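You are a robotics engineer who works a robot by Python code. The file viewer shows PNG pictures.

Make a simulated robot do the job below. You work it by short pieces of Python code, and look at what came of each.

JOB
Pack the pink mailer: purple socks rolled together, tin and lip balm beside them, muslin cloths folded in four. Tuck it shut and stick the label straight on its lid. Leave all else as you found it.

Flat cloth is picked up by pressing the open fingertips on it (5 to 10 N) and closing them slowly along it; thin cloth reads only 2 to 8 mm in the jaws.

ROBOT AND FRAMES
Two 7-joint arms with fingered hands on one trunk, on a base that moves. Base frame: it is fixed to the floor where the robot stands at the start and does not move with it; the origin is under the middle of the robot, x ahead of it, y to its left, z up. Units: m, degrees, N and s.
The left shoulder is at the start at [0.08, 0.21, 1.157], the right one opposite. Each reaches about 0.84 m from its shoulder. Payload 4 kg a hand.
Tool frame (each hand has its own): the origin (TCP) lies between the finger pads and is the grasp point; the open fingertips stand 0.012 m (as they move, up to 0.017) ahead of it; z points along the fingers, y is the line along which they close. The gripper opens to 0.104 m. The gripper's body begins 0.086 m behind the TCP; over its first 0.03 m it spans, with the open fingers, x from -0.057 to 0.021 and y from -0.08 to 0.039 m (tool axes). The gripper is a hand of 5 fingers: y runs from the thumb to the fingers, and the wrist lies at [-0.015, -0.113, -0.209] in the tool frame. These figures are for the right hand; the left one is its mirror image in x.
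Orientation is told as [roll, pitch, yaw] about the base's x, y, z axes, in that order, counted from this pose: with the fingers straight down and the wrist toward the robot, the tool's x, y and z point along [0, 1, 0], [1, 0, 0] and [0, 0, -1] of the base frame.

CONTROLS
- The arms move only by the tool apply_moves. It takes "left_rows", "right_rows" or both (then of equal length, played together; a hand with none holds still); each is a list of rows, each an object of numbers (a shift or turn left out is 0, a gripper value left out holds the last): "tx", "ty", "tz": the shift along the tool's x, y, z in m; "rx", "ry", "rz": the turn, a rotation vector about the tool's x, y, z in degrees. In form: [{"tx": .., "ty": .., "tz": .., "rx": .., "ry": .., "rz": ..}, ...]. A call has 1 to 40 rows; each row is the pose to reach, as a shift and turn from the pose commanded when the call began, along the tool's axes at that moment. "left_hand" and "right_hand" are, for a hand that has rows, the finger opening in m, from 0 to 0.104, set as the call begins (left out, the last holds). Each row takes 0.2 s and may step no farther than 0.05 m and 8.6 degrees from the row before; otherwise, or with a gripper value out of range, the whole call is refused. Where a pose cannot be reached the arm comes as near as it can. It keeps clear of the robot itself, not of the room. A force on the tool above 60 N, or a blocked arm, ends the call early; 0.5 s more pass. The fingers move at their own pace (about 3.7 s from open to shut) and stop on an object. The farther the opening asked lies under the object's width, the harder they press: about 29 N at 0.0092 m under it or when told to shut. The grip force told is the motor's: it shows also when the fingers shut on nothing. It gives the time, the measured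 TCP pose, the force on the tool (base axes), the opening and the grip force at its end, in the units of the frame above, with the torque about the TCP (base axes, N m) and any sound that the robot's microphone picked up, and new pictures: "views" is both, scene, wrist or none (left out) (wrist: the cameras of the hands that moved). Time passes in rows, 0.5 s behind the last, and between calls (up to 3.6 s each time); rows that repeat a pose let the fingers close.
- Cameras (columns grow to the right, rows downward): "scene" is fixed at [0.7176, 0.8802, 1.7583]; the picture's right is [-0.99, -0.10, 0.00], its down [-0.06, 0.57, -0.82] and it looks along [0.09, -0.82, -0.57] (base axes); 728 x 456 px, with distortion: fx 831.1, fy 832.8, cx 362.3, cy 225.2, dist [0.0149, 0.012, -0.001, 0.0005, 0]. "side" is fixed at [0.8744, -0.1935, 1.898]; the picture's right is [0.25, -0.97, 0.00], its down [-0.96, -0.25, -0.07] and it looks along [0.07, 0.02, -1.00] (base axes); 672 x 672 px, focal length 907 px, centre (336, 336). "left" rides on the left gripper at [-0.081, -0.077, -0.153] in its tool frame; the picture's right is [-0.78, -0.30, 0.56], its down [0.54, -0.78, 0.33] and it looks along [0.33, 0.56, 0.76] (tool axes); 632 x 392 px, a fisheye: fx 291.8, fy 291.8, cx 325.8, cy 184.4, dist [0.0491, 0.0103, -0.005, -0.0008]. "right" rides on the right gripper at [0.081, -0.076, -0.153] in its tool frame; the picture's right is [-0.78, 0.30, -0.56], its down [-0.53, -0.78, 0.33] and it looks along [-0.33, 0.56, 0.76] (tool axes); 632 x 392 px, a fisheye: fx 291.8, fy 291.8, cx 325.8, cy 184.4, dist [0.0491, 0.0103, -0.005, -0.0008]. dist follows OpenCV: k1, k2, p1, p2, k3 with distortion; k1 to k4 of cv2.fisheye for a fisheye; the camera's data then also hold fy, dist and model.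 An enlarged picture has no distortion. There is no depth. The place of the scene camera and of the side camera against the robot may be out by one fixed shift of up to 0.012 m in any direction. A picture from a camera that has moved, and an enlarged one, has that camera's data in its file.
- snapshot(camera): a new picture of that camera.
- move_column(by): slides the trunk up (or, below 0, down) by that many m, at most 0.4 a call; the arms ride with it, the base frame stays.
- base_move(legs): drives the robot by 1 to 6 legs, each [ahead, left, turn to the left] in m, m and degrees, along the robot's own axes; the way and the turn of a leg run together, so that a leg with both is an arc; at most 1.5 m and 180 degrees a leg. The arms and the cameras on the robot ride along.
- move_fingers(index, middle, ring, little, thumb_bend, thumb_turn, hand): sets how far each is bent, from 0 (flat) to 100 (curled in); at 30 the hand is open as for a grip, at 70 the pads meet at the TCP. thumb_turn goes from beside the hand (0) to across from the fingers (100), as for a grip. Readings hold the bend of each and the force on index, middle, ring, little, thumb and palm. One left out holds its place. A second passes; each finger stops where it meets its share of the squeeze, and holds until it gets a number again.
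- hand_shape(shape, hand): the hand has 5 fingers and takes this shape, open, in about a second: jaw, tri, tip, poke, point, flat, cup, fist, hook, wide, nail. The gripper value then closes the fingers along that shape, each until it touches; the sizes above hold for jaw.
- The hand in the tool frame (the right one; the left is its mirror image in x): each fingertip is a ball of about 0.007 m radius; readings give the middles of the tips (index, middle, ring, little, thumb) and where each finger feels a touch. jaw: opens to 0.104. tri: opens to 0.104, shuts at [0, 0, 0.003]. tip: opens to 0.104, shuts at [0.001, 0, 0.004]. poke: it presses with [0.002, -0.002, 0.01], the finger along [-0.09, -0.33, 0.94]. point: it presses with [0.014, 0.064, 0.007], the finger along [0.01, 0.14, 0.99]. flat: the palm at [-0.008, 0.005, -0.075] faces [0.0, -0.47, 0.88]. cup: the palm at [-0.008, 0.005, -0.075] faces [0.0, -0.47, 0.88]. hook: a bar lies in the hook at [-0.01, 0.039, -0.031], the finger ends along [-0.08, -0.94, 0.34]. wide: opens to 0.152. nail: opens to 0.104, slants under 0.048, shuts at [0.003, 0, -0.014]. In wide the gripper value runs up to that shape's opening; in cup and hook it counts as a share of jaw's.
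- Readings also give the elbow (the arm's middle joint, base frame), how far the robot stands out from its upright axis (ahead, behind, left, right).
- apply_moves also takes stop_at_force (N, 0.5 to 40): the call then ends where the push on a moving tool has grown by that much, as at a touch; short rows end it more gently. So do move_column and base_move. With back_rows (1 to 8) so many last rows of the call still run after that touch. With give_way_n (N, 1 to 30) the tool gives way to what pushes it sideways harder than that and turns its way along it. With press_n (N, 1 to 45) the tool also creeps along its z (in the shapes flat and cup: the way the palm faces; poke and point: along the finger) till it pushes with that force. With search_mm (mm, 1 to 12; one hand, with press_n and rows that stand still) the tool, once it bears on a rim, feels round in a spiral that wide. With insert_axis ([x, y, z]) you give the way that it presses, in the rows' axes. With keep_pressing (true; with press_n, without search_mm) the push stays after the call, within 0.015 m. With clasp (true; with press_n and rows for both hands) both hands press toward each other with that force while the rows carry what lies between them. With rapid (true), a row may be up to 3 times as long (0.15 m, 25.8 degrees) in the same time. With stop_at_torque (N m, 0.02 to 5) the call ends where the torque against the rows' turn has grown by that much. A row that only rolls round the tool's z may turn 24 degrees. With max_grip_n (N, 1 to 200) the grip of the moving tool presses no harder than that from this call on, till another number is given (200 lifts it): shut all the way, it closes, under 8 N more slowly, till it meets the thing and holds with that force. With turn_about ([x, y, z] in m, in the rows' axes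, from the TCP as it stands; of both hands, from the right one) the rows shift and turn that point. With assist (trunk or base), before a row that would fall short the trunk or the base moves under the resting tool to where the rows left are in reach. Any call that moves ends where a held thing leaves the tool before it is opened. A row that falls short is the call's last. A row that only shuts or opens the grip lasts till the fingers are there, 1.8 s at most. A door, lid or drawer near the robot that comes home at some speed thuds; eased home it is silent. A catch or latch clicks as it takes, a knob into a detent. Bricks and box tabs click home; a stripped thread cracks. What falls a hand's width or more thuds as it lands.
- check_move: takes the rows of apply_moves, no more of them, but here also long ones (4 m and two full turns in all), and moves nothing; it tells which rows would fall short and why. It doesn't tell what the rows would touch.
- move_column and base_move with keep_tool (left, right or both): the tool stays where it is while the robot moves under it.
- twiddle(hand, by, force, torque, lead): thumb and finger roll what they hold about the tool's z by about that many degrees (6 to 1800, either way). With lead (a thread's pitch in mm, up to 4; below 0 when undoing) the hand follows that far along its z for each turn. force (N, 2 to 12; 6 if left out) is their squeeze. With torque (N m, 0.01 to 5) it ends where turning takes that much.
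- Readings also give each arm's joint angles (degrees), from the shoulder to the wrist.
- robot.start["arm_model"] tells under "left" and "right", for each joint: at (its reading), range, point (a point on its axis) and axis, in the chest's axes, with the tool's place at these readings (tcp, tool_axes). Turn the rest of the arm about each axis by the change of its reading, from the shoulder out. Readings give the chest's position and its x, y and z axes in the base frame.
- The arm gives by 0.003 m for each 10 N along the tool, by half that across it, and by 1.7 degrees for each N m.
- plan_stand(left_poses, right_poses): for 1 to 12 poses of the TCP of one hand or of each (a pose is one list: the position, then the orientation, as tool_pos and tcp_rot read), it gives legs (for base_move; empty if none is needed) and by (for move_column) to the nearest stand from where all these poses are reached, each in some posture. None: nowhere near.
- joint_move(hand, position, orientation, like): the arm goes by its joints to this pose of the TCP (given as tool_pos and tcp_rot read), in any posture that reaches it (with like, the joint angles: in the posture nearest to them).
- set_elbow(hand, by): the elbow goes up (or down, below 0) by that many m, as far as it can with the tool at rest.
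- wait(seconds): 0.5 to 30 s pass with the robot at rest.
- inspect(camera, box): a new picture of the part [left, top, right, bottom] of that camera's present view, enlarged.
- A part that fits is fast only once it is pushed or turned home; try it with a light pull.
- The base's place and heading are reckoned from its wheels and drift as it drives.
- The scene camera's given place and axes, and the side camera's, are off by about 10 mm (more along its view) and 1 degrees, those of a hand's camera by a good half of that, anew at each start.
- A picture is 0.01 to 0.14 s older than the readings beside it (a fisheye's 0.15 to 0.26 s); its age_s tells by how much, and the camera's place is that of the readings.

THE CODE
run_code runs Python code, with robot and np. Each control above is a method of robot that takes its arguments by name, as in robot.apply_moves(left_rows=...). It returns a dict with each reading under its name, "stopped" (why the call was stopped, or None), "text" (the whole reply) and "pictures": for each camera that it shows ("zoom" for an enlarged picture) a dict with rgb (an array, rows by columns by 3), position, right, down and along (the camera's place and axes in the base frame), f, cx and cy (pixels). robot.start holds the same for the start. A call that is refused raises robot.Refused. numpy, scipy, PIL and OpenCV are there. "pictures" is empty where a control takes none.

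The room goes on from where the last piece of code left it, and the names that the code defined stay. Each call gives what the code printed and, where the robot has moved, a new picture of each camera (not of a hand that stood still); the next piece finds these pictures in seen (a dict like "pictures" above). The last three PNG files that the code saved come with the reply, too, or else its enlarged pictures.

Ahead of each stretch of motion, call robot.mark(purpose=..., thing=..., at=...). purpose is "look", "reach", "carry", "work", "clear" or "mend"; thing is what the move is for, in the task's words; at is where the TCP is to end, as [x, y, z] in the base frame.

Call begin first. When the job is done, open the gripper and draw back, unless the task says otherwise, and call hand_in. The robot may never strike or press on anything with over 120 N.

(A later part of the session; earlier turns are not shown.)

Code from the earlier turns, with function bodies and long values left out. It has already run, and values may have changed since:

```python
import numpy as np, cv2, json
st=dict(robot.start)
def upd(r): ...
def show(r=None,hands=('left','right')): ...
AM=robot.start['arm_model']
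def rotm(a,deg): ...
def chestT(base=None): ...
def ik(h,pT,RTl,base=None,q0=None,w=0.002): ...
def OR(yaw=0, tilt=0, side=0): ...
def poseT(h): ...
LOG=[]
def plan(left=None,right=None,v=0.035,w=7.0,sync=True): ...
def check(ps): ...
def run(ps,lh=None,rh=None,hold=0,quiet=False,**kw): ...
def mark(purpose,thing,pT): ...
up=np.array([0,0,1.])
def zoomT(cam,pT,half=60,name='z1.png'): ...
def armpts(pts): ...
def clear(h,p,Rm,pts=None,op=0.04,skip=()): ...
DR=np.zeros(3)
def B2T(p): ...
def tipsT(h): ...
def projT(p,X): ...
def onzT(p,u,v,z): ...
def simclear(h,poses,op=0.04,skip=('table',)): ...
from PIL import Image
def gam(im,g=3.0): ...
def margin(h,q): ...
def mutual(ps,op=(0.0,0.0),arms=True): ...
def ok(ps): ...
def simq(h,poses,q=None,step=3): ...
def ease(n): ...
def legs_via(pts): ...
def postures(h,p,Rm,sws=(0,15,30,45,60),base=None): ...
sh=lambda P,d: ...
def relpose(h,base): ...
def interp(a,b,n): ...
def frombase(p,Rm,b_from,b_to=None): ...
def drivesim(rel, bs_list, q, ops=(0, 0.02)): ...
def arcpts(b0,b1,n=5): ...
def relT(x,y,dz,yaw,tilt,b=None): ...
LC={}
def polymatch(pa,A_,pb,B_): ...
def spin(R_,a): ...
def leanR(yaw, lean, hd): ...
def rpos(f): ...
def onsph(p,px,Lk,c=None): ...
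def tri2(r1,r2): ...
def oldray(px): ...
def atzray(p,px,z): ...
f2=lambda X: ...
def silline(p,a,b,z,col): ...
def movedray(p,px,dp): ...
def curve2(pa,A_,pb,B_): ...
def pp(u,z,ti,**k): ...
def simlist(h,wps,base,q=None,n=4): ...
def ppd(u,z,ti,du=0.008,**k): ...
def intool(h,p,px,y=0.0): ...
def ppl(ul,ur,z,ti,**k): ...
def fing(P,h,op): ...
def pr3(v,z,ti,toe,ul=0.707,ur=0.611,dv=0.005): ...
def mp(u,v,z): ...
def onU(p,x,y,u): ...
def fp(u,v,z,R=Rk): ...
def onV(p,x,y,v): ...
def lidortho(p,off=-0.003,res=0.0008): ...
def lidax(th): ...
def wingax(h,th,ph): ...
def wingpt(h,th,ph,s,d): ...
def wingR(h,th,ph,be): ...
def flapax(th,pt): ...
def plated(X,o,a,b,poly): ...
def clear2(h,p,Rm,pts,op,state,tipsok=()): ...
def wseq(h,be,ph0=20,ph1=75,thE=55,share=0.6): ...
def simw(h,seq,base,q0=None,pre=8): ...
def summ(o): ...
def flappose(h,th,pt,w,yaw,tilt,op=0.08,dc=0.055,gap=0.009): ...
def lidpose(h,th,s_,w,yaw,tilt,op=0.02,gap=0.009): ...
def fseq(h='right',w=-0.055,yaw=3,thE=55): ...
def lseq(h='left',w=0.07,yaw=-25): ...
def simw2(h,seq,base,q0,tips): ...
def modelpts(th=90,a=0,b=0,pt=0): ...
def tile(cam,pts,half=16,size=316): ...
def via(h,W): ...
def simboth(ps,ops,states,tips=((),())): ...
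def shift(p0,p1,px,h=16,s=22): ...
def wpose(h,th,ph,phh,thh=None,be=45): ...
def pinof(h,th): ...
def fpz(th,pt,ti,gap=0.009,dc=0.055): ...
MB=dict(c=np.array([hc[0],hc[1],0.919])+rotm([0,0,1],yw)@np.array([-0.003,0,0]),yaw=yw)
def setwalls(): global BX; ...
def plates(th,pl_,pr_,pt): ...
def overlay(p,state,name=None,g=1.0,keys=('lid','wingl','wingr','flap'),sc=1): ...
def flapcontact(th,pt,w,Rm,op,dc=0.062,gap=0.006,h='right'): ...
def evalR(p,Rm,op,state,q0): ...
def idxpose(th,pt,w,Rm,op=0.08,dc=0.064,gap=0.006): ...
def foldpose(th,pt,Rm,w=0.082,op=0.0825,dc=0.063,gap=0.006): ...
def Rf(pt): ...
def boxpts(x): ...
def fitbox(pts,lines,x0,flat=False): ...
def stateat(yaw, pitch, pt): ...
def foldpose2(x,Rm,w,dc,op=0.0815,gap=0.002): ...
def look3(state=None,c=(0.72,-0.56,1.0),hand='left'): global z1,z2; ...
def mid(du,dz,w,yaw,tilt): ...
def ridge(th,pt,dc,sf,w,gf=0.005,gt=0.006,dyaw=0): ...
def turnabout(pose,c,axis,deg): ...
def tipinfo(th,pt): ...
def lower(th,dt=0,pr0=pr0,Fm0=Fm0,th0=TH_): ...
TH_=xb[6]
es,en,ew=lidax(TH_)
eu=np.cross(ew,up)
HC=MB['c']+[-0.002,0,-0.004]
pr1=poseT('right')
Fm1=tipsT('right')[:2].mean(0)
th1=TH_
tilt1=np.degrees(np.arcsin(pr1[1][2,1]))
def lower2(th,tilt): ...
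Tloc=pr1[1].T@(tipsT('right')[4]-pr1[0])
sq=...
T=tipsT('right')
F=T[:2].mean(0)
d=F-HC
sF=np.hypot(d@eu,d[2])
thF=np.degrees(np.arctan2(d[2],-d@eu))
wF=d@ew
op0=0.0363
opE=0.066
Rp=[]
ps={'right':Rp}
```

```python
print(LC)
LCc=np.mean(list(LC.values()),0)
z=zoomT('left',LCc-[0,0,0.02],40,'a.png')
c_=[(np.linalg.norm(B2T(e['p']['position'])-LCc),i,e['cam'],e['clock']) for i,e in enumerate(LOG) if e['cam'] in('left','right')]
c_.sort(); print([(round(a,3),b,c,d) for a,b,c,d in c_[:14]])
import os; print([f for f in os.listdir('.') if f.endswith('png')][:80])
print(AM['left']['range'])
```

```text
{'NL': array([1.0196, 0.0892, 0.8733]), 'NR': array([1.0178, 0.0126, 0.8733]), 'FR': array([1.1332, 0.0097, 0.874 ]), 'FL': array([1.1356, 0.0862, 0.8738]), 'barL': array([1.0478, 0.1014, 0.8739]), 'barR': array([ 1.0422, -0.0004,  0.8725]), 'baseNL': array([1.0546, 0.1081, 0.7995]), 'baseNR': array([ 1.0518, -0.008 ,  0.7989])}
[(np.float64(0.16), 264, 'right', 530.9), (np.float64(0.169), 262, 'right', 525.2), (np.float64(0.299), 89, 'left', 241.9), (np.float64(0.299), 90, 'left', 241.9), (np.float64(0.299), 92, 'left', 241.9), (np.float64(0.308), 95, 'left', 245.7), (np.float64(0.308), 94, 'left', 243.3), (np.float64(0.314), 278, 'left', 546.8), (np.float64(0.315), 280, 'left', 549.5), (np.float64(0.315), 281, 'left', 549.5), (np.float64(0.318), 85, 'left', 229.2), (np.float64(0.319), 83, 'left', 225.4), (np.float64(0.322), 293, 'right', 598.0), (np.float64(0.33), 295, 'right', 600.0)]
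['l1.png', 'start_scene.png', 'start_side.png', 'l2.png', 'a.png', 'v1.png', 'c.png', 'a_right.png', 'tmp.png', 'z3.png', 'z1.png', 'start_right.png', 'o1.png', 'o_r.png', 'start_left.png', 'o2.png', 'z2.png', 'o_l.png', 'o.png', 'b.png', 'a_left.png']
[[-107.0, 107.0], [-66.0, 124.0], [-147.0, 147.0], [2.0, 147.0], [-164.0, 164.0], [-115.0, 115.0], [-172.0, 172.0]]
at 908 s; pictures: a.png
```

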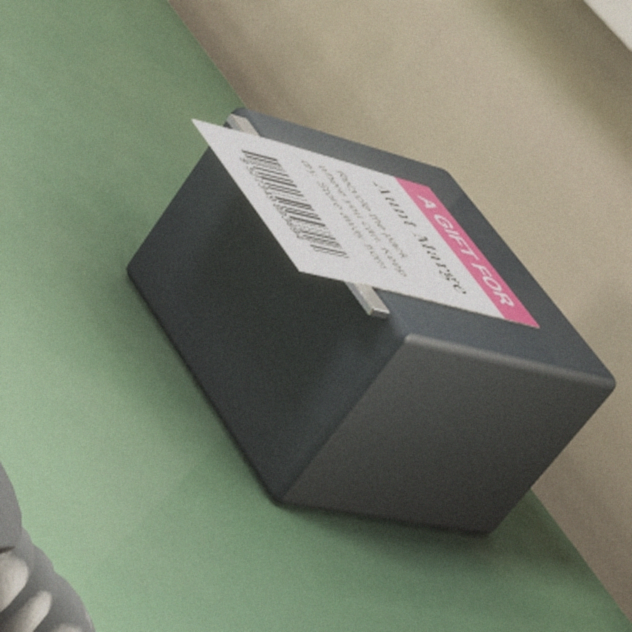

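```python
Image.fromarray(np.vstack([gam(LOG[264]['p']['rgb'],1.5),gam(LOG[262]['p']['rgb'],1.5)])).resize((1106,1372),Image.BICUBIC).save('a.png')
es,en,ew=lidax(0); eu=np.cross(ew,up); LIDC=MB['c']-eu*0.1035; print(LIDC)
G=np.array([1.0187+0.014,0.0505,0.8735]); PLC=LIDC-eu*(0.058-0.015)+[0,0,0.018]
for base in [(0.30,-0.46,-10,1.12),(0.32,-0.44,-5,1.12),(0.33,-0.42,-15,1.15),(0.34,-0.40,-20,1.15),(0.30,-0.40,-20,1.1),(0.33,-0.36,-25,1.1)]:
    print('base',base)
    for nm,p,Rm in(('disp',G,OR(-1,58)),('lid',PLC,OR(MB['yaw'],62))):
        for s in postures('left',p,Rm,sws=(0,25,50,75),base=base):
            q=s[0]
            if q[5]>0: continue
            qq,e,er,pts=ik('left',p,Rm,base=base,q0=q); print('  ',nm,q.round(0),'mg',int(margin('left',q)),clear('left',p,Rm,pts,0.0,('disp',)),'elbow',pts[3].round(2))
```

```text
[ 0.7533 -0.6024  0.919 ]
base (0.3, -0.46, -10, 1.12)
   disp [  54.   48.   -9.   36.  112.  -42. -106.] mg 33 (0.03, 'table', 44) elbow [ 0.56 -0.12  0.9 ]
   disp [  50.   48.    3.   36.  102.  -44. -105.] mg 33 (0.03, 'table', 44) elbow [ 0.57 -0.13  0.9 ]
   disp [  62.   50.  -32.   36.  134.  -37. -111.] mg 29 (0.03, 'table', 44) elbow [ 0.54 -0.09  0.91]
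   disp [  58.   49.  -21.   36.  123.  -39. -108.] mg 33 (0.03, 'table', 44) elbow [ 0.55 -0.1   0.91]
   disp [  67.   54.  -54.   36.  160.  -33. -120.] mg 4 (0.03, 'table', 44) elbow [ 0.53 -0.06  0.93]
   disp [  65.   52.  -44.   36.  147.  -35. -115.] mg 16 (0.03, 'table', 44) elbow [ 0.53 -0.07  0.92]
   lid [  81.  -12. -145.   98. -100.  -67.   74.] mg 2 (0.09, 'counter', 14) elbow [ 0.39 -0.31  0.82]
base (0.32, -0.44, -5, 1.12)
   disp [  47.   42.   -8.   45.  108.  -38. -102.] mg 42 (0.03, 'table', 44) elbow [ 0.55 -0.11  0.89]
   disp [  43.   42.    2.   45.   99.  -41. -101.] mg 42 (0.03, 'table', 44) elbow [ 0.56 -0.12  0.88]
   disp [  58.   45.  -34.   45.  132.  -32. -108.] mg 32 (0.03, 'table', 44) elbow [ 0.53 -0.07  0.9 ]
   disp [  54.   44.  -25.   45.  122.  -34. -105.] mg 42 (0.03, 'table', 44) elbow [ 0.54 -0.08  0.89]
   disp [  64.   50.  -57.   45.  161.  -28. -121.] mg 3 (0.03, 'table', 44) elbow [ 0.52 -0.03  0.92]
   disp [  62.   48.  -49.   45.  149.  -29. -115.] mg 14 (0.03, 'table', 44) elbow [ 0.52 -0.05  0.91]
   lid [  77.  -18. -145.   92. -103.  -67.   75.] mg 2 (0.09, 'counter', 14) elbow [ 0.38 -0.31  0.83]
base (0.33, -0.42, -15, 1.15)
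   disp [  61.   35.   -8.   51.  107.  -42. -102.] mg 45 (0.03, 'table', 44) elbow [ 0.56 -0.12  0.89]
   disp [  56.   34.    3.   51.  100.  -45. -101.] mg 49 (0.03, 'table', 44) elbow [ 0.58 -0.14  0.89]
   disp [  75.   38.  -38.   51.  131.  -34. -109.] mg 31 (0.03, 'table', 44) elbow [ 0.54 -0.08  0.9 ]
   disp [  71.   36.  -28.   51.  122.  -37. -106.] mg 36 (0.03, 'table', 44) elbow [ 0.54 -0.09  0.9 ]
   disp [  83.   45.  -62.   51.  161.  -29. -123.] mg 3 (0.03, 'table', 44) elbow [ 0.52 -0.04  0.93]
   disp [  81.   42.  -55.   51.  151.  -31. -118.] mg 12 (0.03, 'table', 44) elbow [ 0.52 -0.05  0.92]
   lid [  79.  -15. -145.   89. -105.  -76.   80.] mg 2 (0.09, 'counter', 14) elbow [ 0.42 -0.29  0.86]
base (0.34, -0.4, -20, 1.15)
   disp [ 69.  29.  -9.  59. 104. -43. -98.] mg 38 (0.023, 'table', 43) elbow [ 0.57 -0.13  0.88]
   disp [ 62.  29.   3.  59.  97. -46. -98.] mg 45 (0.02, 'table', 43) elbow [ 0.58 -0.14  0.88]
   disp [  86.   34.  -42.   59.  127.  -34. -106.] mg 20 (0.03, 'table', 44) elbow [ 0.54 -0.08  0.89]
   disp [  82.   32.  -32.   59.  119.  -36. -103.] mg 25 (0.03, 'table', 44) elbow [ 0.54 -0.1   0.89]
   disp [  96.   42.  -67.   59.  159.  -28. -121.] mg 5 (0.03, 'table', 44) elbow [ 0.52 -0.03  0.92]
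   disp [  94.   40.  -61.   59.  150.  -29. -116.] mg 12 (0.03, 'table', 44) elbow [ 0.52 -0.05  0.91]
   lid [  80.  -16. -145.   88. -107.  -79.   80.] mg 2 (0.09, 'counter', 14) elbow [ 0.44 -0.28  0.86]
base (0.3, -0.4, -20, 1.1)
   disp [ 64.  37.  -7.  58.  97. -39. -90.] mg 42 (-0.001, 'table', 43) elbow [ 0.56 -0.11  0.85]
   disp [ 59.  36.   2.  58.  91. -42. -89.] mg 47 (-0.008, 'table', 43) elbow [ 0.57 -0.13  0.85]
   disp [ 80.  41. -38.  58. 121. -29. -96.] mg 27 (0.02, 'table', 27) elbow [ 0.53 -0.06  0.86]
   disp [ 76.  39. -30.  58. 113. -32. -93.] mg 31 (0.016, 'table', 27) elbow [ 0.54 -0.08  0.86]
   disp [  88.   48.  -62.   58.  154.  -22. -112.] mg 10 (0.03, 'table', 44) elbow [ 0.51 -0.02  0.89]
   disp [  87.   46.  -57.   58.  144.  -24. -107.] mg 20 (0.03, 'table', 44) elbow [ 0.51 -0.03  0.88]
   disp [  90.   50.  -67.   58.  162.  -22. -117.] mg 2 (0.03, 'table', 44) elbow [ 0.51 -0.01  0.9 ]
   lid [  87.  -20. -145.   93. -105.  -70.   72.] mg 2 (0.09, 'counter', 14) elbow [ 0.4  -0.31  0.81]
base (0.33, -0.36, -25, 1.1)
   disp [ 72.  27.  -9.  73.  91. -40. -82.] mg 34 (-0.024, 'table', 43) elbow [ 0.57 -0.11  0.82]
   disp [ 65.  26.   3.  73.  86. -43. -82.] mg 42 (-0.033, 'table', 43) elbow [ 0.58 -0.13  0.82]
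   disp [ 95.  32. -46.  73. 112. -27. -87.] mg 11 (0.003, 'table', 27) elbow [ 0.53 -0.06  0.84]
   disp [ 91.  30. -38.  73. 106. -30. -85.] mg 15 (-0.001, 'table', 27) elbow [ 0.53 -0.07  0.83]
   disp [ 105.   42.  -69.   73.  143.  -19. -104.] mg 2 (0.029, 'table', 27) elbow [ 0.51 -0.01  0.87]
   disp [104.  40. -65.  73. 136. -20. -99.] mg 3 (0.024, 'table', 27) elbow [ 0.51 -0.02  0.86]
   lid [  87.  -25. -145.   88. -110.  -76.   73.] mg 2 (0.09, 'counter', 14) elbow [ 0.43 -0.3   0.82]
at 908 s; pictures: a.png
```

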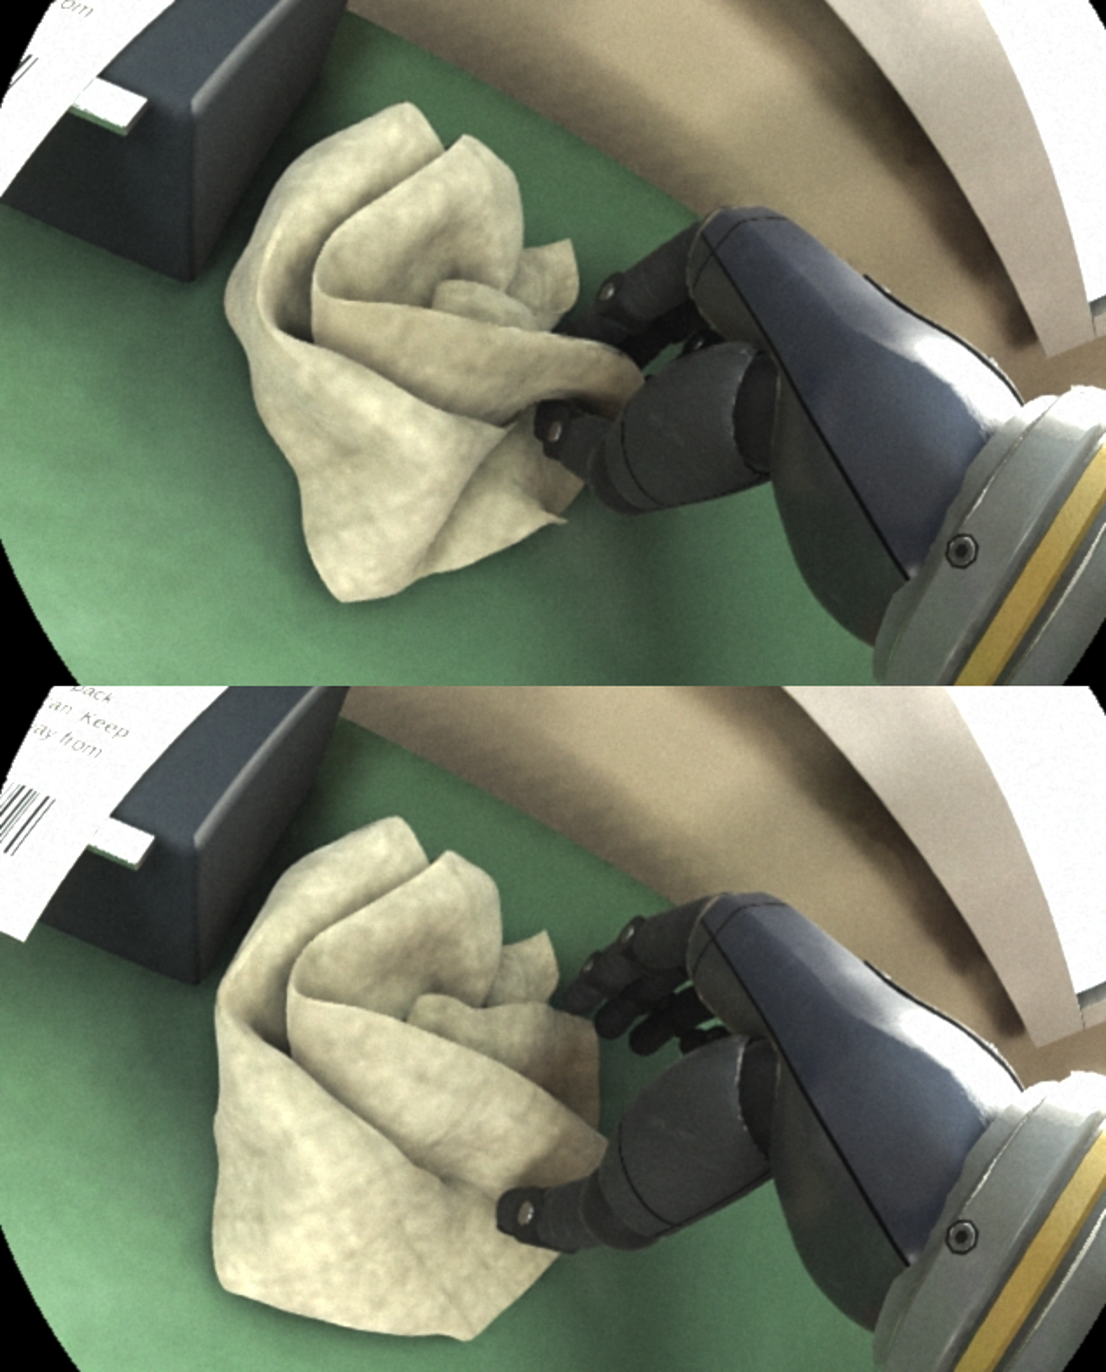

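```python
def simpath(h,wps,base,q0,op=0.01,skip=()):
    poses=[wps[0]]
    for a,b in zip(wps[:-1],wps[1:]): poses+=interp(a,b,4)
    q=np.array(q0,float); out=[]
    for p,Rm in poses:
        q,e,er,pts=ik(h,p,Rm,base=base,q0=q); c,A=chestT(base); X,rr=armpts(pts)
        out.append(dict(q=q.copy(),e=e,mg=margin(h,q),cl=clear(h,np.array(p),Rm,pts,op,skip),el=pts[3],ax=np.hypot(*(X[9:,:2]-c[:2]).T).min()))
    return out
PRE0=(np.array([0.86,-0.12,0.98]),OR(8,30)); PRE=(G+[-0.07,0,0.012],OR(-1,57)); GR=(G,OR(-1,58)); UPL=(G+[-0.04,0,0.07],OR(-1,55))
MIDT=(np.array([0.84,-0.25,1.06]),OR(-2,32)); ABV=(PLC+[0,0.08,0.11],OR(MB['yaw'],45)); PL=(PLC,OR(MB['yaw'],62)); PRS=(LIDC+[0.0,0,0.012],OR(-15,25))
wps=[PRE0,PRE,GR,UPL,MIDT,ABV,PL,PRS]
for base in [(0.36,-0.08,0,1.15),(0.36,-0.12,10,1.15),(0.34,-0.14,15,1.13),(0.33,-0.10,10,1.13),(0.32,-0.14,20,1.12),(0.38,-0.15,10,1.16),(0.30,-0.05,10,1.12),(0.33,-0.04,0,1.14)]:
    o_=simpath('right',wps,base,[-10,25,20,80,-10,-60,10],skip=('disp',))
    print(base,'err %.3f mg %d'%(max(x['e'] for x in o_),min(x['mg'] for x in o_)),'q6max %d'%max(x['q'][5] for x in o_),min(x['cl'] for x in o_),'axis %.2f'%min(x['ax'] for x in o_))
    for i in (8,24,28): print('     ',o_[i]['q'].round(0),o_[i]['el'].round(2))
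```

```text
(0.36, -0.08, 0, 1.15) err 0.000 mg 4 q6max -48 (0.027, 'table', 43) axis 0.21
      [-37.  43. -16.  39. -94. -50. 107.] [ 0.59 -0.18  0.92]
      [ 35.  15.  59.  94.  86. -90. -79.] [ 0.5  -0.31  0.86]
      [ 31.  27.  43. 109.  33. -92. -48.] [ 0.55 -0.34  0.88]
(0.36, -0.12, 10, 1.15) err 0.014 mg 2 q6max -53 (0.011, 'table', 43) axis 0.21
      [-32.  40. -13.  43. -94. -53. 104.] [ 0.61 -0.2   0.91]
      [ 36.  10.  71.  99.  90. -94. -77.] [ 0.52 -0.32  0.85]
      [ 35.  24.  53. 116.  36. -98. -50.] [ 0.58 -0.34  0.87]
(0.34, -0.14, 15, 1.13) err 0.015 mg 2 q6max -52 (-0.003, 'table', 43) axis 0.22
      [-28.  42. -11.  43. -92. -53. 100.] [ 0.61 -0.2   0.9 ]
      [ 47.   7.  62. 103.  93. -89. -74.] [ 0.5  -0.32  0.83]
      [ 46.  24.  44. 119.  36. -99. -44.] [ 0.57 -0.36  0.85]
(0.33, -0.1, 10, 1.13) err 0.000 mg 2 q6max -48 (0.005, 'table', 43) axis 0.22
      [-29.  42. -11.  44. -93. -48. 101.] [ 0.59 -0.18  0.89]
      [ 38.  20.  71.  97.  81. -96. -75.] [ 0.54 -0.32  0.85]
      [ 36.  32.  49. 111.  29. -98. -50.] [ 0.58 -0.35  0.87]
(0.32, -0.14, 20, 1.12) err 0.009 mg 2 q6max -50 (-0.008, 'table', 43) axis 0.22
      [-23.  41.  -8.  47. -93. -50.  97.] [ 0.6  -0.19  0.88]
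      [ 57.  11.  58. 102.  90. -91. -72.] [ 0.51 -0.32  0.82]
      [  55.   27.   40.  117.   35. -100.  -44.] [ 0.57 -0.37  0.85]
(0.38, -0.15, 10, 1.16) err 0.031 mg 2 q6max -58 (0.015, 'table', 43) axis 0.17
      [-36.  43. -16.  36. -92. -59. 107.] [ 0.63 -0.21  0.93]
      [ 41.  -5.  60. 103. 102. -85. -80.] [ 0.47 -0.31  0.86]
      [ 36.  12.  50. 123.  43. -93. -46.] [ 0.55 -0.35  0.86]
(0.3, -0.05, 10, 1.12) err 0.000 mg 4 q6max -39 (0.013, 'table', 43) axis 0.23
      [-23.  39.  -7.  49. -95. -40.  98.] [ 0.56 -0.15  0.88]
      [ 47.  32.  64.  87.  72. -97. -78.] [ 0.54 -0.32  0.86]
      [ 43.  41.  44.  98.  25. -95. -52.] [ 0.58 -0.33  0.89]
(0.33, -0.04, 0, 1.14) err 0.000 mg 12 q6max -41 (0.029, 'table', 43) axis 0.22
      [-31.  42. -13.  42. -96. -43. 105.] [ 0.57 -0.16  0.9 ]
      [ 40.  25.  55.  86.  79. -91. -80.] [ 0.51 -0.31  0.86]
      [ 36.  35.  38.  98.  29. -90. -50.] [ 0.55 -0.33  0.89]
at 908 s; pictures: none, as the robot has not moved
```

```python
BN=(0.33,-0.04,0,1.15)
tr=frombase([0.86,-0.10,0.93],OR(8,32),BN); tl=frombase([0.70,0.33,0.98],rotm(up,12+8)@poseT('left')[1],BN)
print(tr[0],tl[0])
pr,Rr=poseT('right')
ps=plan(left=[interp(poseT('left'),tl,4)[0],tl],right=[(pr+[0,0,0.04],Rr),tr],v=0.032,w=6); print(len(ps['right']),min(mutual(ps,(0.03,0.066))))
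simboth(ps,(0.03,0.066),(0,90,90,90),tips=((),('lid','wallF','flap')))
if ok(ps):
    mark('clear','lid of the pink mailer',tr[0])
    r=run(ps); look3(c=(0.74,-0.58,0.91),hand='right')
```

```text
[ 0.6952 -0.6179  1.0689] [ 0.6192 -0.1654  1.1189]
7 (0.08, 44, 14)
left min clear ((0.138, 'wallF', 4), 0) margin 11 q6 -78 -68 end q [ -0. -23.  -5. 136. -69. -68. 132.]
right min clear ((0.042, 'lid', 5), 0) margin 32 q6 -65 -57 end q [-49.  13.  30. 115. -16. -58.   7.]
t 910.3 stopped: None
  left T [ 0.6186 -0.166   1.1197] rot [-71.3, -6.9, 119.8] F [-2.9, 1.0, -2.4] open 0.0308 grip 0.0 ff [0.0, 0.1, 0.1, 0.1, 0.1, 0.0] elbowT [ 0.1665 -0.2408  1.023 ] q [0.1, -23.7, -4.3, 136.6, -68.8, -67.1, 132.5]
  right T [ 0.6963 -0.6185  1.0688] rot [0.2, -31.5, 20.7] F [0.6, 1.2, 0.5] open 0.0657 grip 0.1 ff [0.0, 0.0, 0.0, 0.0, 0.1, 0.1] elbowT [ 0.2589 -0.6354  0.995 ] q [-52.2, 13.9, 32.4, 114.8, -17.3, -58.1, 7.2]
  base T [ 0.1823 -0.4604] 13.0 chest z 1.2899
    ["left joints allow a turn about the tool's z of: [120.0, -60.0]", "right joints allow a turn about the tool's z of: [200.0, -250.0]"]
at 910 s; pictures: scene, right, left, side, a.png, b.png, c.png
```

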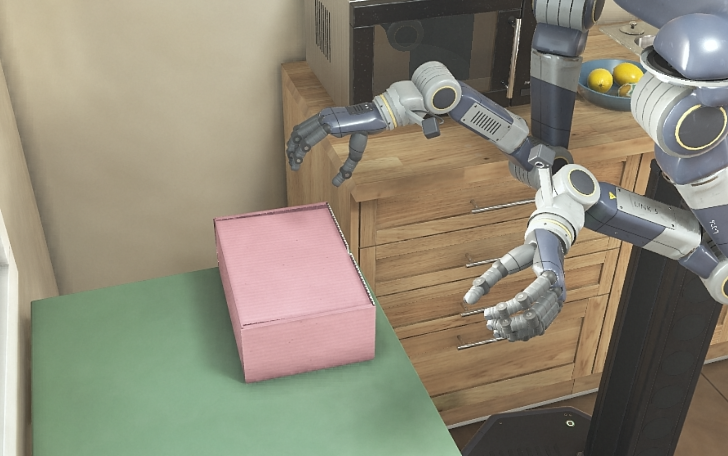

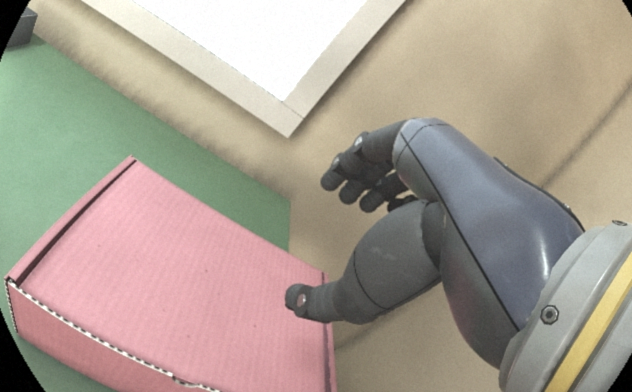

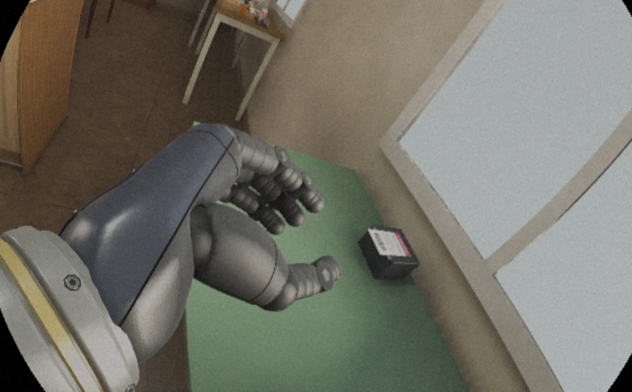

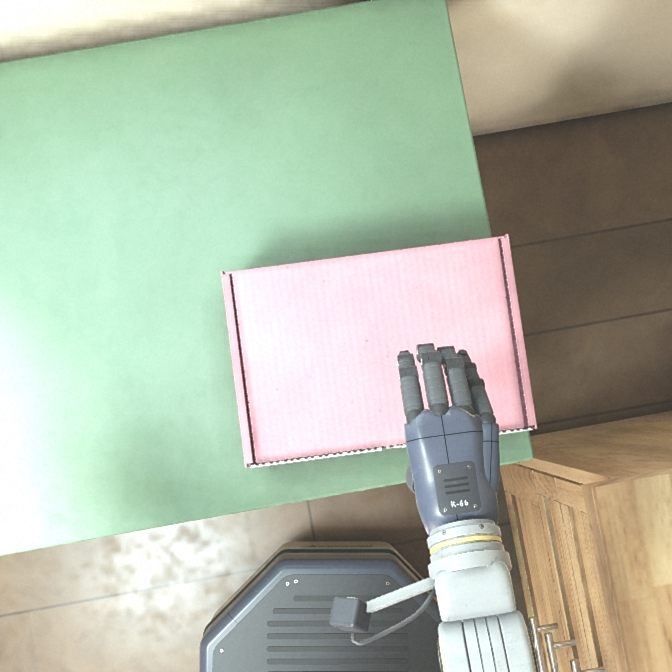

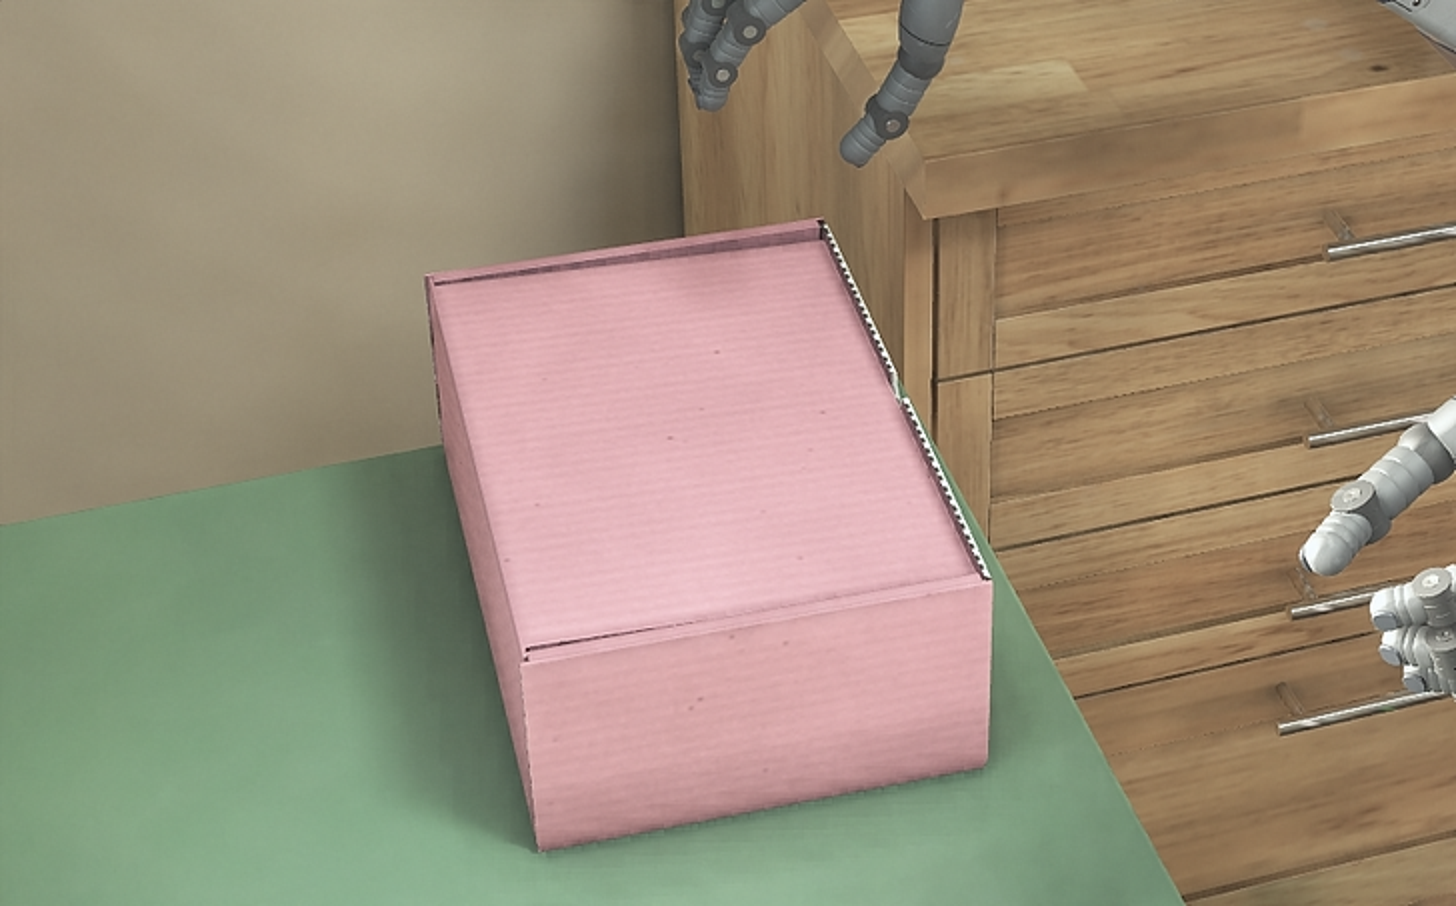

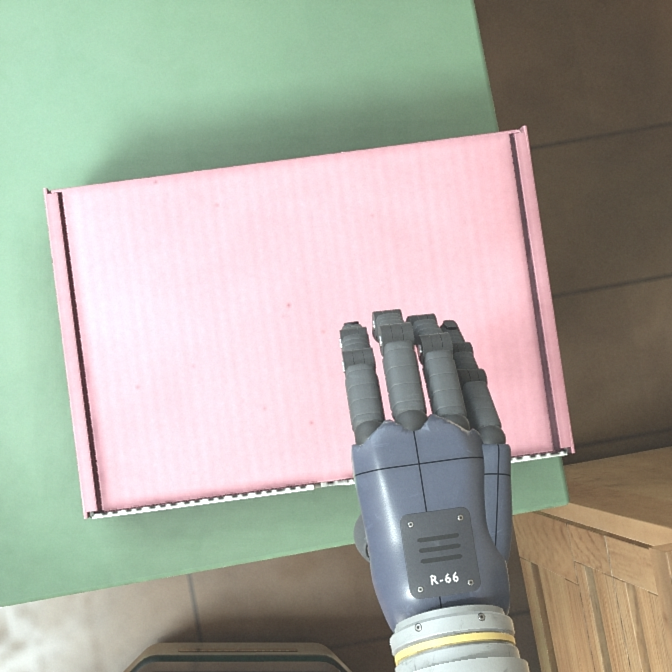

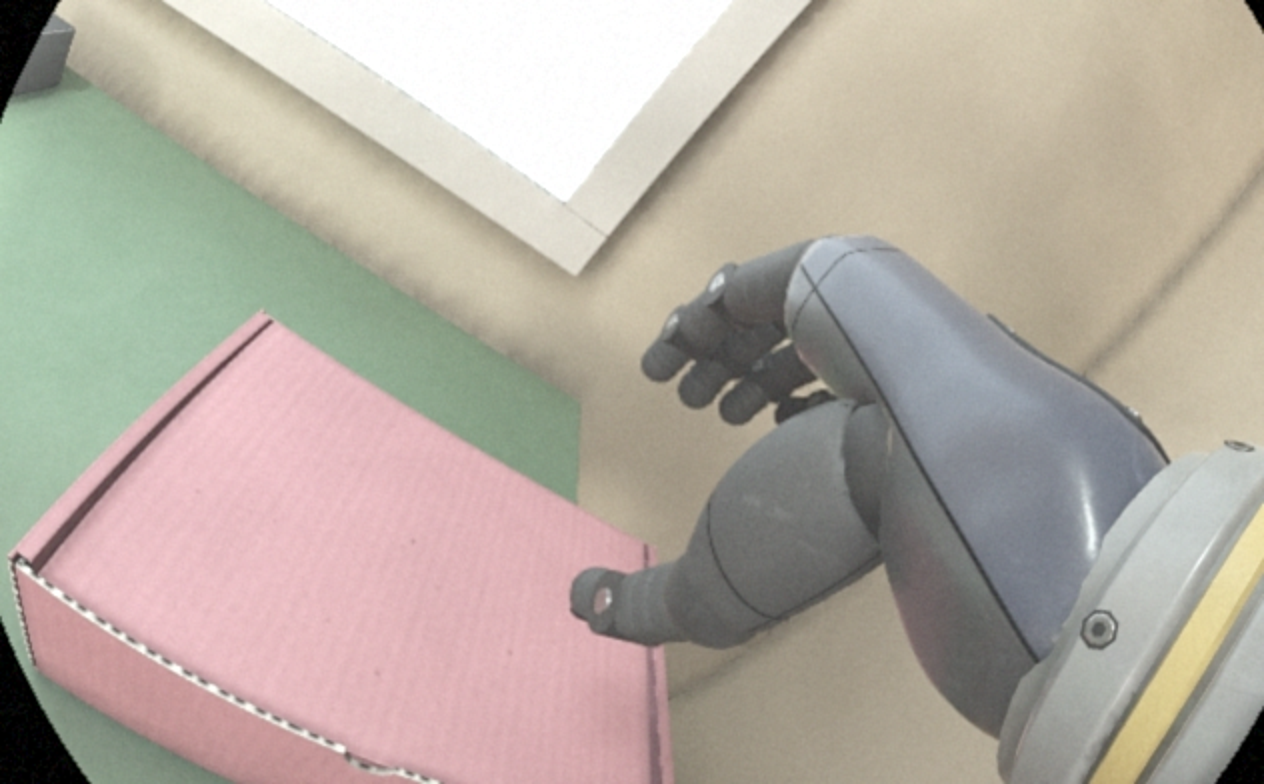

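```python
b=st['robot x, y, heading']; b0=(*B2T([b[0],b[1],0])[:2],b[2]-25-DR[2],st['chest position'][2]); print(b0,DR)
legs=legs_via([(BN[0],BN[1],25+BN[2])]); print(legs)
for bb in arcpts(b0,BN[:3]+(b0[3],),4): print(np.round(bb,3),[clear(h,*relpose(h,bb),None,0.06) for h in('left','right')])
mark('reach','label',[0.86,-0.10,0.93])
r=upd(robot.base_move(legs=legs)); show(r)
if r['stopped'] is None:
    r=upd(robot.move_column(by=float(BN[3]-st['chest position'][2]))); show(r)
    r=upd(robot.hand_shape(shape='tri',hand='right')); print(st['right_fingertips'],st['right_opening'],st['right_bend'])
```

```text
(np.float64(0.18229790650037697), np.float64(-0.46038781795351474), np.float64(-11.016871352366383), 1.2899) [ 0.0063 -0.0244 -0.9831]
[[0.1068305170157692, 0.43329193857504295, 11.016871352366394]]
[  0.182  -0.46  -11.017   1.29 ] [(0.281, 'table', 3), (0.223, 'counter', 4)]
[ 0.227 -0.358 -8.263  1.29 ] [(0.281, 'table', 3), (0.238, 'table', 4)]
[ 0.266 -0.254 -5.508  1.29 ] [(0.281, 'table', 3), (0.238, 'table', 4)]
[ 0.301 -0.148 -2.754  1.29 ] [(0.281, 'table', 3), (0.238, 'table', 4)]
[ 0.33 -0.04  0.    1.29] [(0.281, 'table', 3), (0.238, 'table', 4)]
t 913.5 stopped: None
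  left T [0.7008 0.333  1.1191] rot [-71.3, -6.9, 130.9] F [-2.0, 0.9, -2.3] open 0.0308 grip 0.1 ff [0.0, 0.0, 0.1, 0.0, 0.0, 0.0] elbowT [0.2713 0.1713 1.023 ] q [0.1, -23.6, -4.2, 136.5, -68.7, -67.0, 132.5]
  right T [ 0.8626 -0.0967  1.0679] rot [0.1, -31.5, 31.7] F [1.9, 1.5, 0.8] open 0.0657 grip 0.0 ff [0.1, 0.1, 0.0, 0.0, 0.1, 0.1] elbowT [ 0.4359 -0.1988  0.995 ] q [-52.2, 13.7, 32.4, 114.8, -17.4, -58.0, 7.3]
  base T [ 0.3266 -0.0407] 24.0 chest z 1.2899
t 915.7 stopped: None
  left T [0.7    0.3326 0.9799] rot [-71.4, -6.9, 130.9] F [-3.9, 0.8, -1.7] open 0.0308 grip 0.1 ff [0.1, 0.1, 0.0, 0.0, 0.1, 0.0] elbowT [0.2713 0.1713 0.883 ] q [0.0, -23.6, -3.9, 136.6, -68.5, -67.0, 132.4]
  right T [ 0.8619 -0.0976  0.9289] rot [0.2, -31.6, 31.7] F [0.4, 1.0, 0.8] open 0.0657 grip 0.0 ff [0.1, 0.0, 0.1, 0.1, 0.1, 0.1] elbowT [ 0.4359 -0.1988  0.855 ] q [-52.0, 13.8, 32.1, 114.9, -17.4, -58.1, 7.4]
  base T [ 0.3266 -0.0407] 24.0 chest z 1.1499
[[0.0089, 0.0568, 0.0035], [-0.009, 0.059, 0.0041], [-0.0249, -0.0071, -0.0532], [-0.037, -0.0095, -0.0573], [0.0, -0.0604, 0.0019]] 0.1014 [32.0, 30.0, 94.0, 93.0, 33.0, 98.0]
at 917 s; pictures: scene, right, left, side
```

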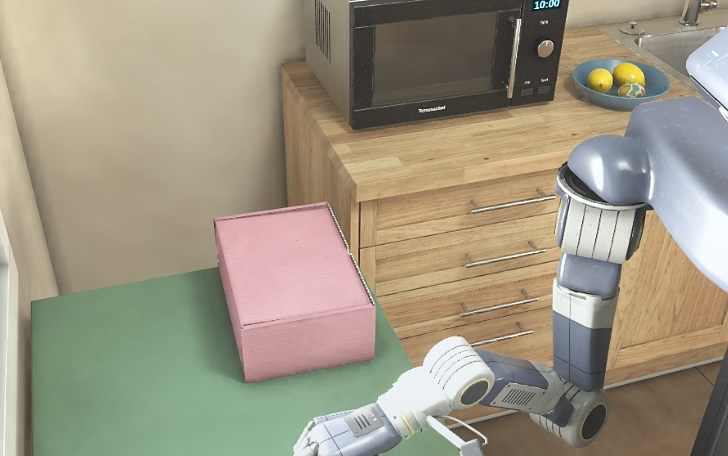

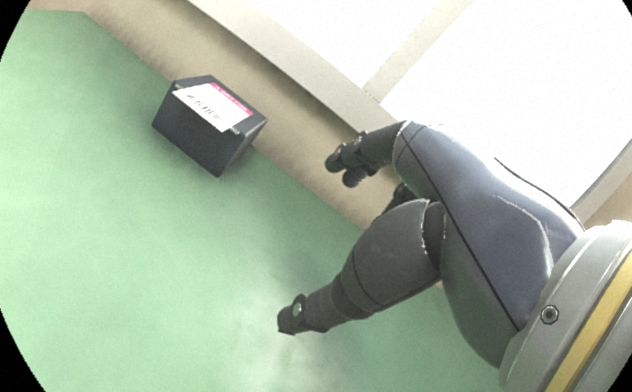

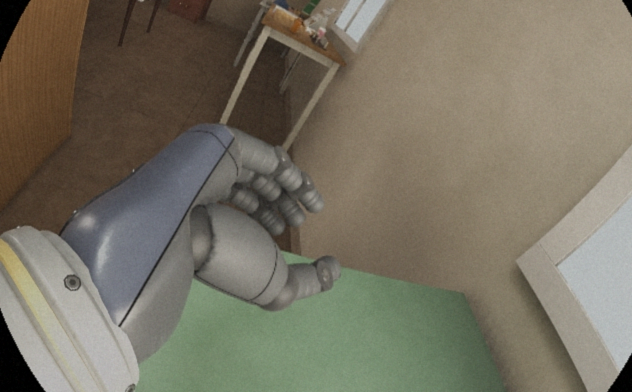

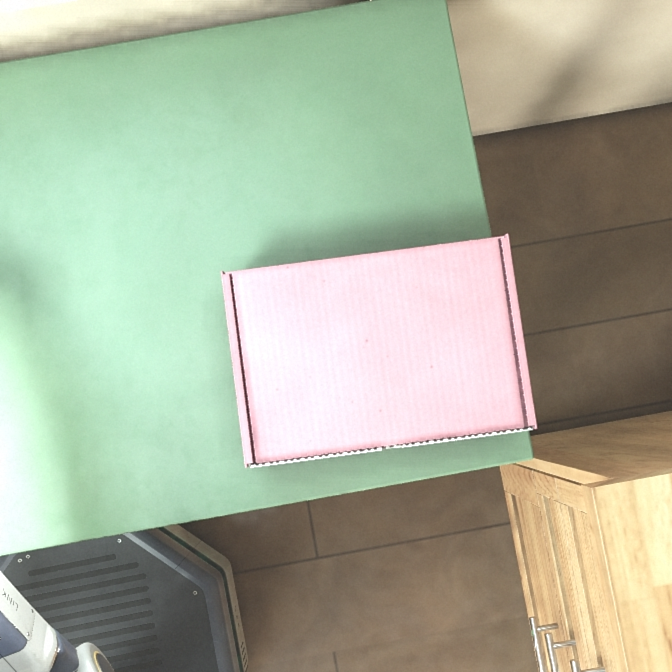

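```python
zA=zoomT('right',LCc*0+[1.07,0.05,0.85],68,'tmp.png')
im=np.ascontiguousarray(gam(zA['rgb'],1.6)); im=cv2.resize(im,None,fx=2,fy=2,interpolation=cv2.INTER_CUBIC)
for k,v in LC.items():
    x,y=(projT(zA,v)[0]+0.5)*2-0.5; cv2.circle(im,(int(x),int(y)),3,(255,0,0),-1)
Image.fromarray(im).save('a.png'); print(zA['rgb'].shape,B2T(zA['position']))
```

```text
(632, 632, 3) [ 0.7071 -0.0414  1.0177]
at 917 s; pictures: tmp.png, a.png
```

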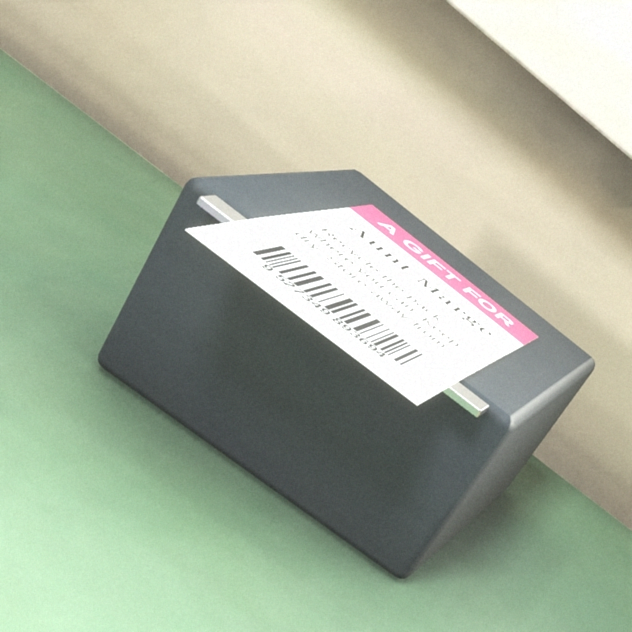

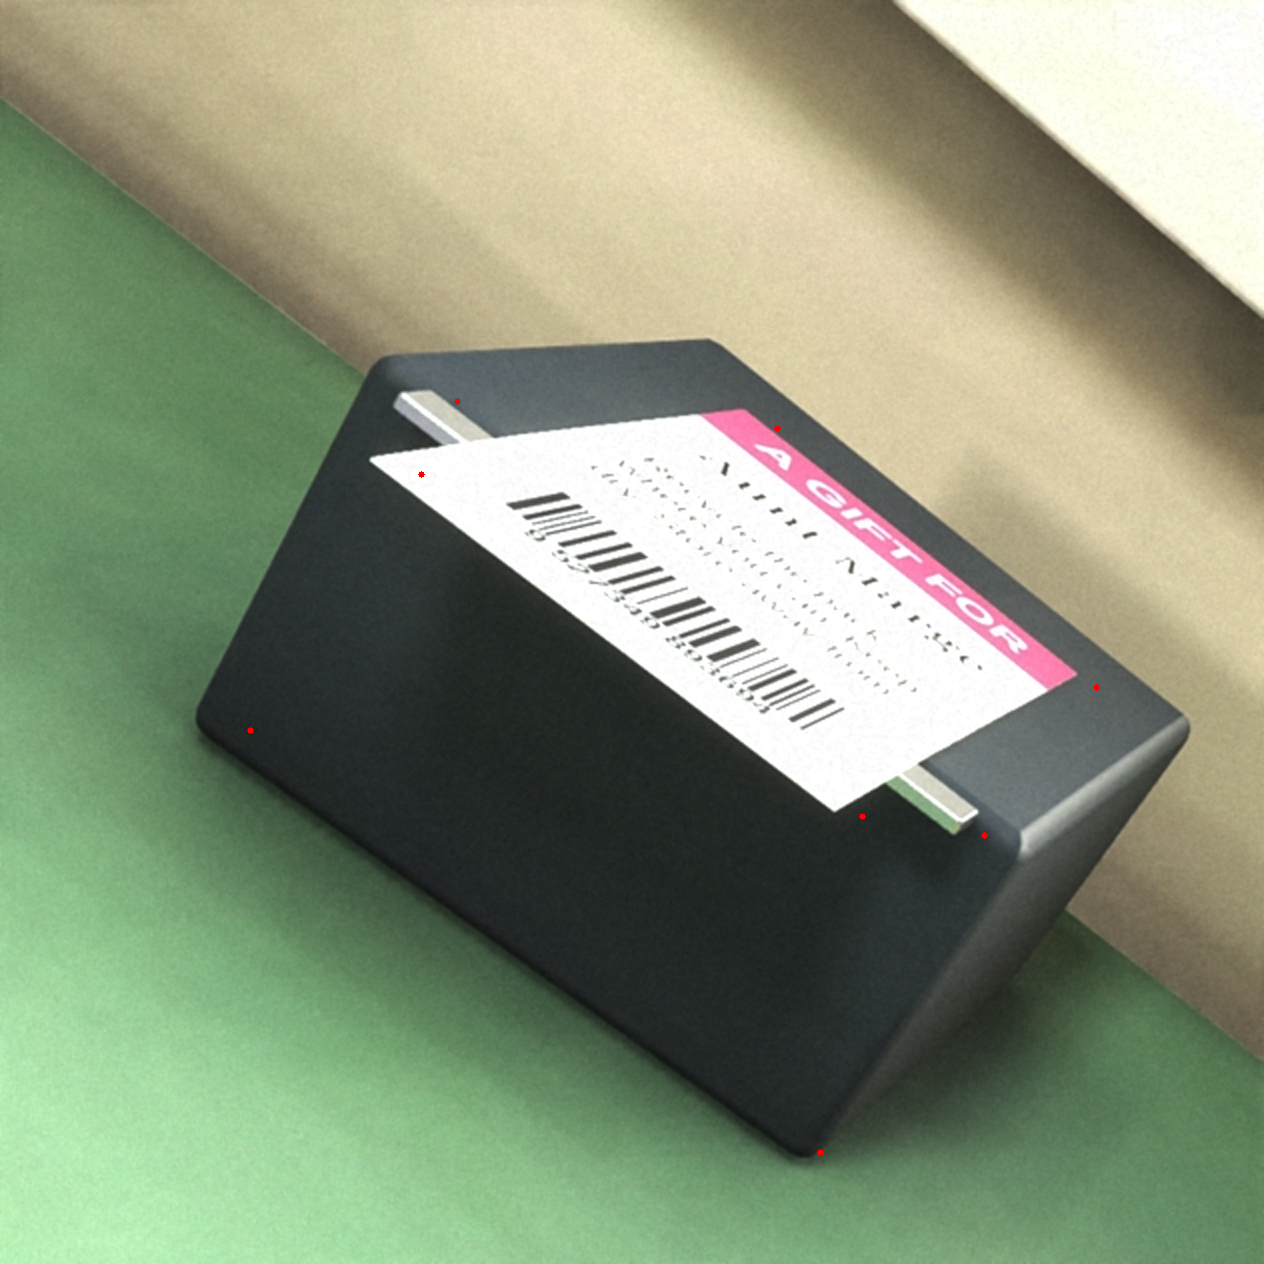

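```python
pxA=dict(NL=(369,459),NR=(835,811),FR=(1077,673),FL=(744,409))
pxA={k:(np.array(v)+0.5)/2-0.5 for k,v in pxA.items()}
L1={k:onzT(zA,*v,0.8735) for k,v in pxA.items()}; print({k:v.round(4) for k,v in L1.items()})
print(np.linalg.norm(L1['NL']-L1['NR']),np.linalg.norm(L1['FL']-L1['FR']),np.linalg.norm(L1['NL']-L1['FL']),np.linalg.norm(L1['NR']-L1['FR']))
Nm=(L1['NL']+L1['NR'])/2; ax=(L1['FL']+L1['FR'])/2-Nm; yl=np.degrees(np.arctan2(ax[1],ax[0])); ax/=np.linalg.norm(ax); print(Nm,yl)
PRE=(Nm-ax*0.045+[0,0,0.004],OR(yl,58))
p0,R0r=poseT('right')
ps=plan(right=[((p0+PRE[0])/2+[-0.015,0.02,0.008],OR(3,43)),PRE],v=0.016,w=2.4); print(len(ps['right']))
o_=simq('right',ps['right']); print(o_); print(simclear('right',ps['right'],0.06,()),min(mutual(ps,(0.03,0.05))),ok(ps))
ful={'right':ps['right']+interp(PRE,(Nm+ax*0.013,PRE[1]),3)}; print(check(ful).split('\n')[0])
```

```text
{'NL': array([1.0126, 0.093 , 0.8735]), 'NR': array([1.0128, 0.0154, 0.8735]), 'FR': array([1.1339, 0.0144, 0.8735]), 'FL': array([1.1331, 0.0925, 0.8735])}
0.07767566582168378 0.07806582056728863 0.12052782879734004 0.12106105240605124
[1.0127 0.0542 0.8735] -0.35309790575021366
14
[[-53, 14, 32, 113, -19, -56, 9], [-58, 16, 30, 105, -35, -48, 24], [-62, 20, 29, 94, -54, -42, 42], [-60, 24, 27, 80, -78, -35, 65], [-52, 29, 18, 62, -105, -37, 95], [-51, 30, 16, 59, -108, -38, 99]]
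(0.034, 'table', 44) (0.115, 44, 44) True
every row is in reach
at 917 s; pictures: scene, side
```

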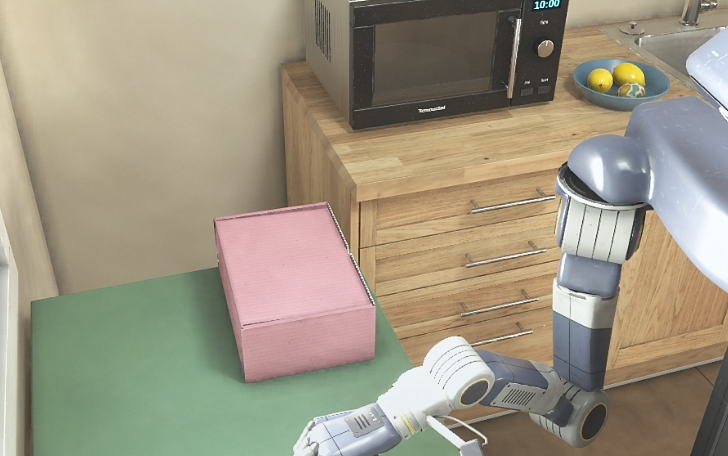

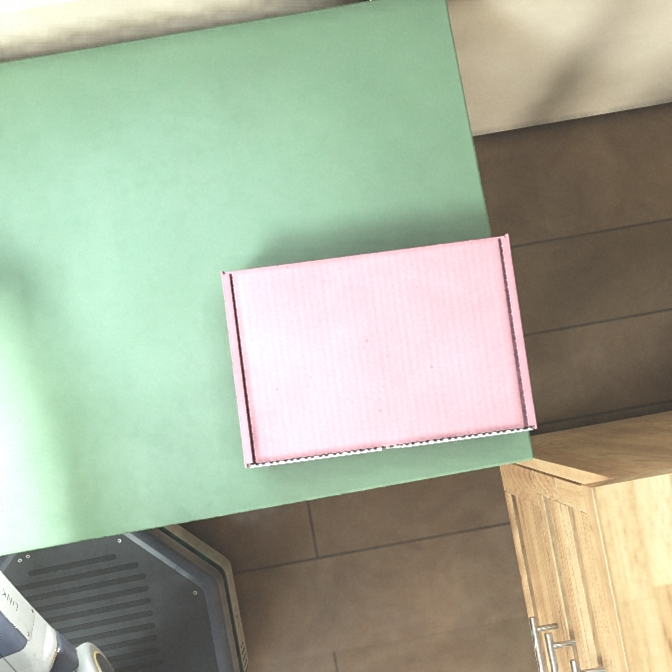

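```python
mark('reach','label',Nm+ax*0.013)
r=run(ps,rh=0.024); print(st['right_fingertips'],st['right_bend'])
zB=zoomT('right',Nm+ax*0.01,95,'tmp.png')
im=cv2.resize(np.ascontiguousarray(gam(zB['rgb'],1.2)),None,fx=2,fy=2,interpolation=cv2.INTER_CUBIC)
for v in list(L1.values())+list(tipsT('right')):
    x,y=(projT(zB,v)[0]+0.5)*2-0.5; cv2.circle(im,(int(x),int(y)),3,(255,0,0),-1)
Image.fromarray(im).save('a.png'); print(B2T(zB['position']))
```

```text
t 919.9 stopped: None
  right T [0.9682 0.0546 0.8778] rot [0.1, -58.3, 23.6] F [0.7, 2.3, 2.0] open 0.0227 grip 0.0 ff [0.0, 0.0, 0.0, 0.0, 0.0, 0.0] elbowT [ 0.4884 -0.14    0.881 ] q [-52.0, 30.2, 17.3, 59.3, -109.4, -38.3, 99.7]
  base T [ 0.3265 -0.0406] 24.0 chest z 1.1499
    ["right joints allow a turn about the tool's z of: [100.0, -20.0]"]
[[0.008, 0.0192, 0.0037], [-0.0099, 0.0185, 0.0037], [-0.0249, -0.0071, -0.0549], [-0.0369, -0.0077, -0.0606], [0.0003, -0.0198, 0.003]] [61.0, 61.0, 95.0, 96.0, 61.0, 100.0]
[0.7978 0.1322 0.8924]
at 920 s; pictures: scene, right, side, tmp.png, a.png
```

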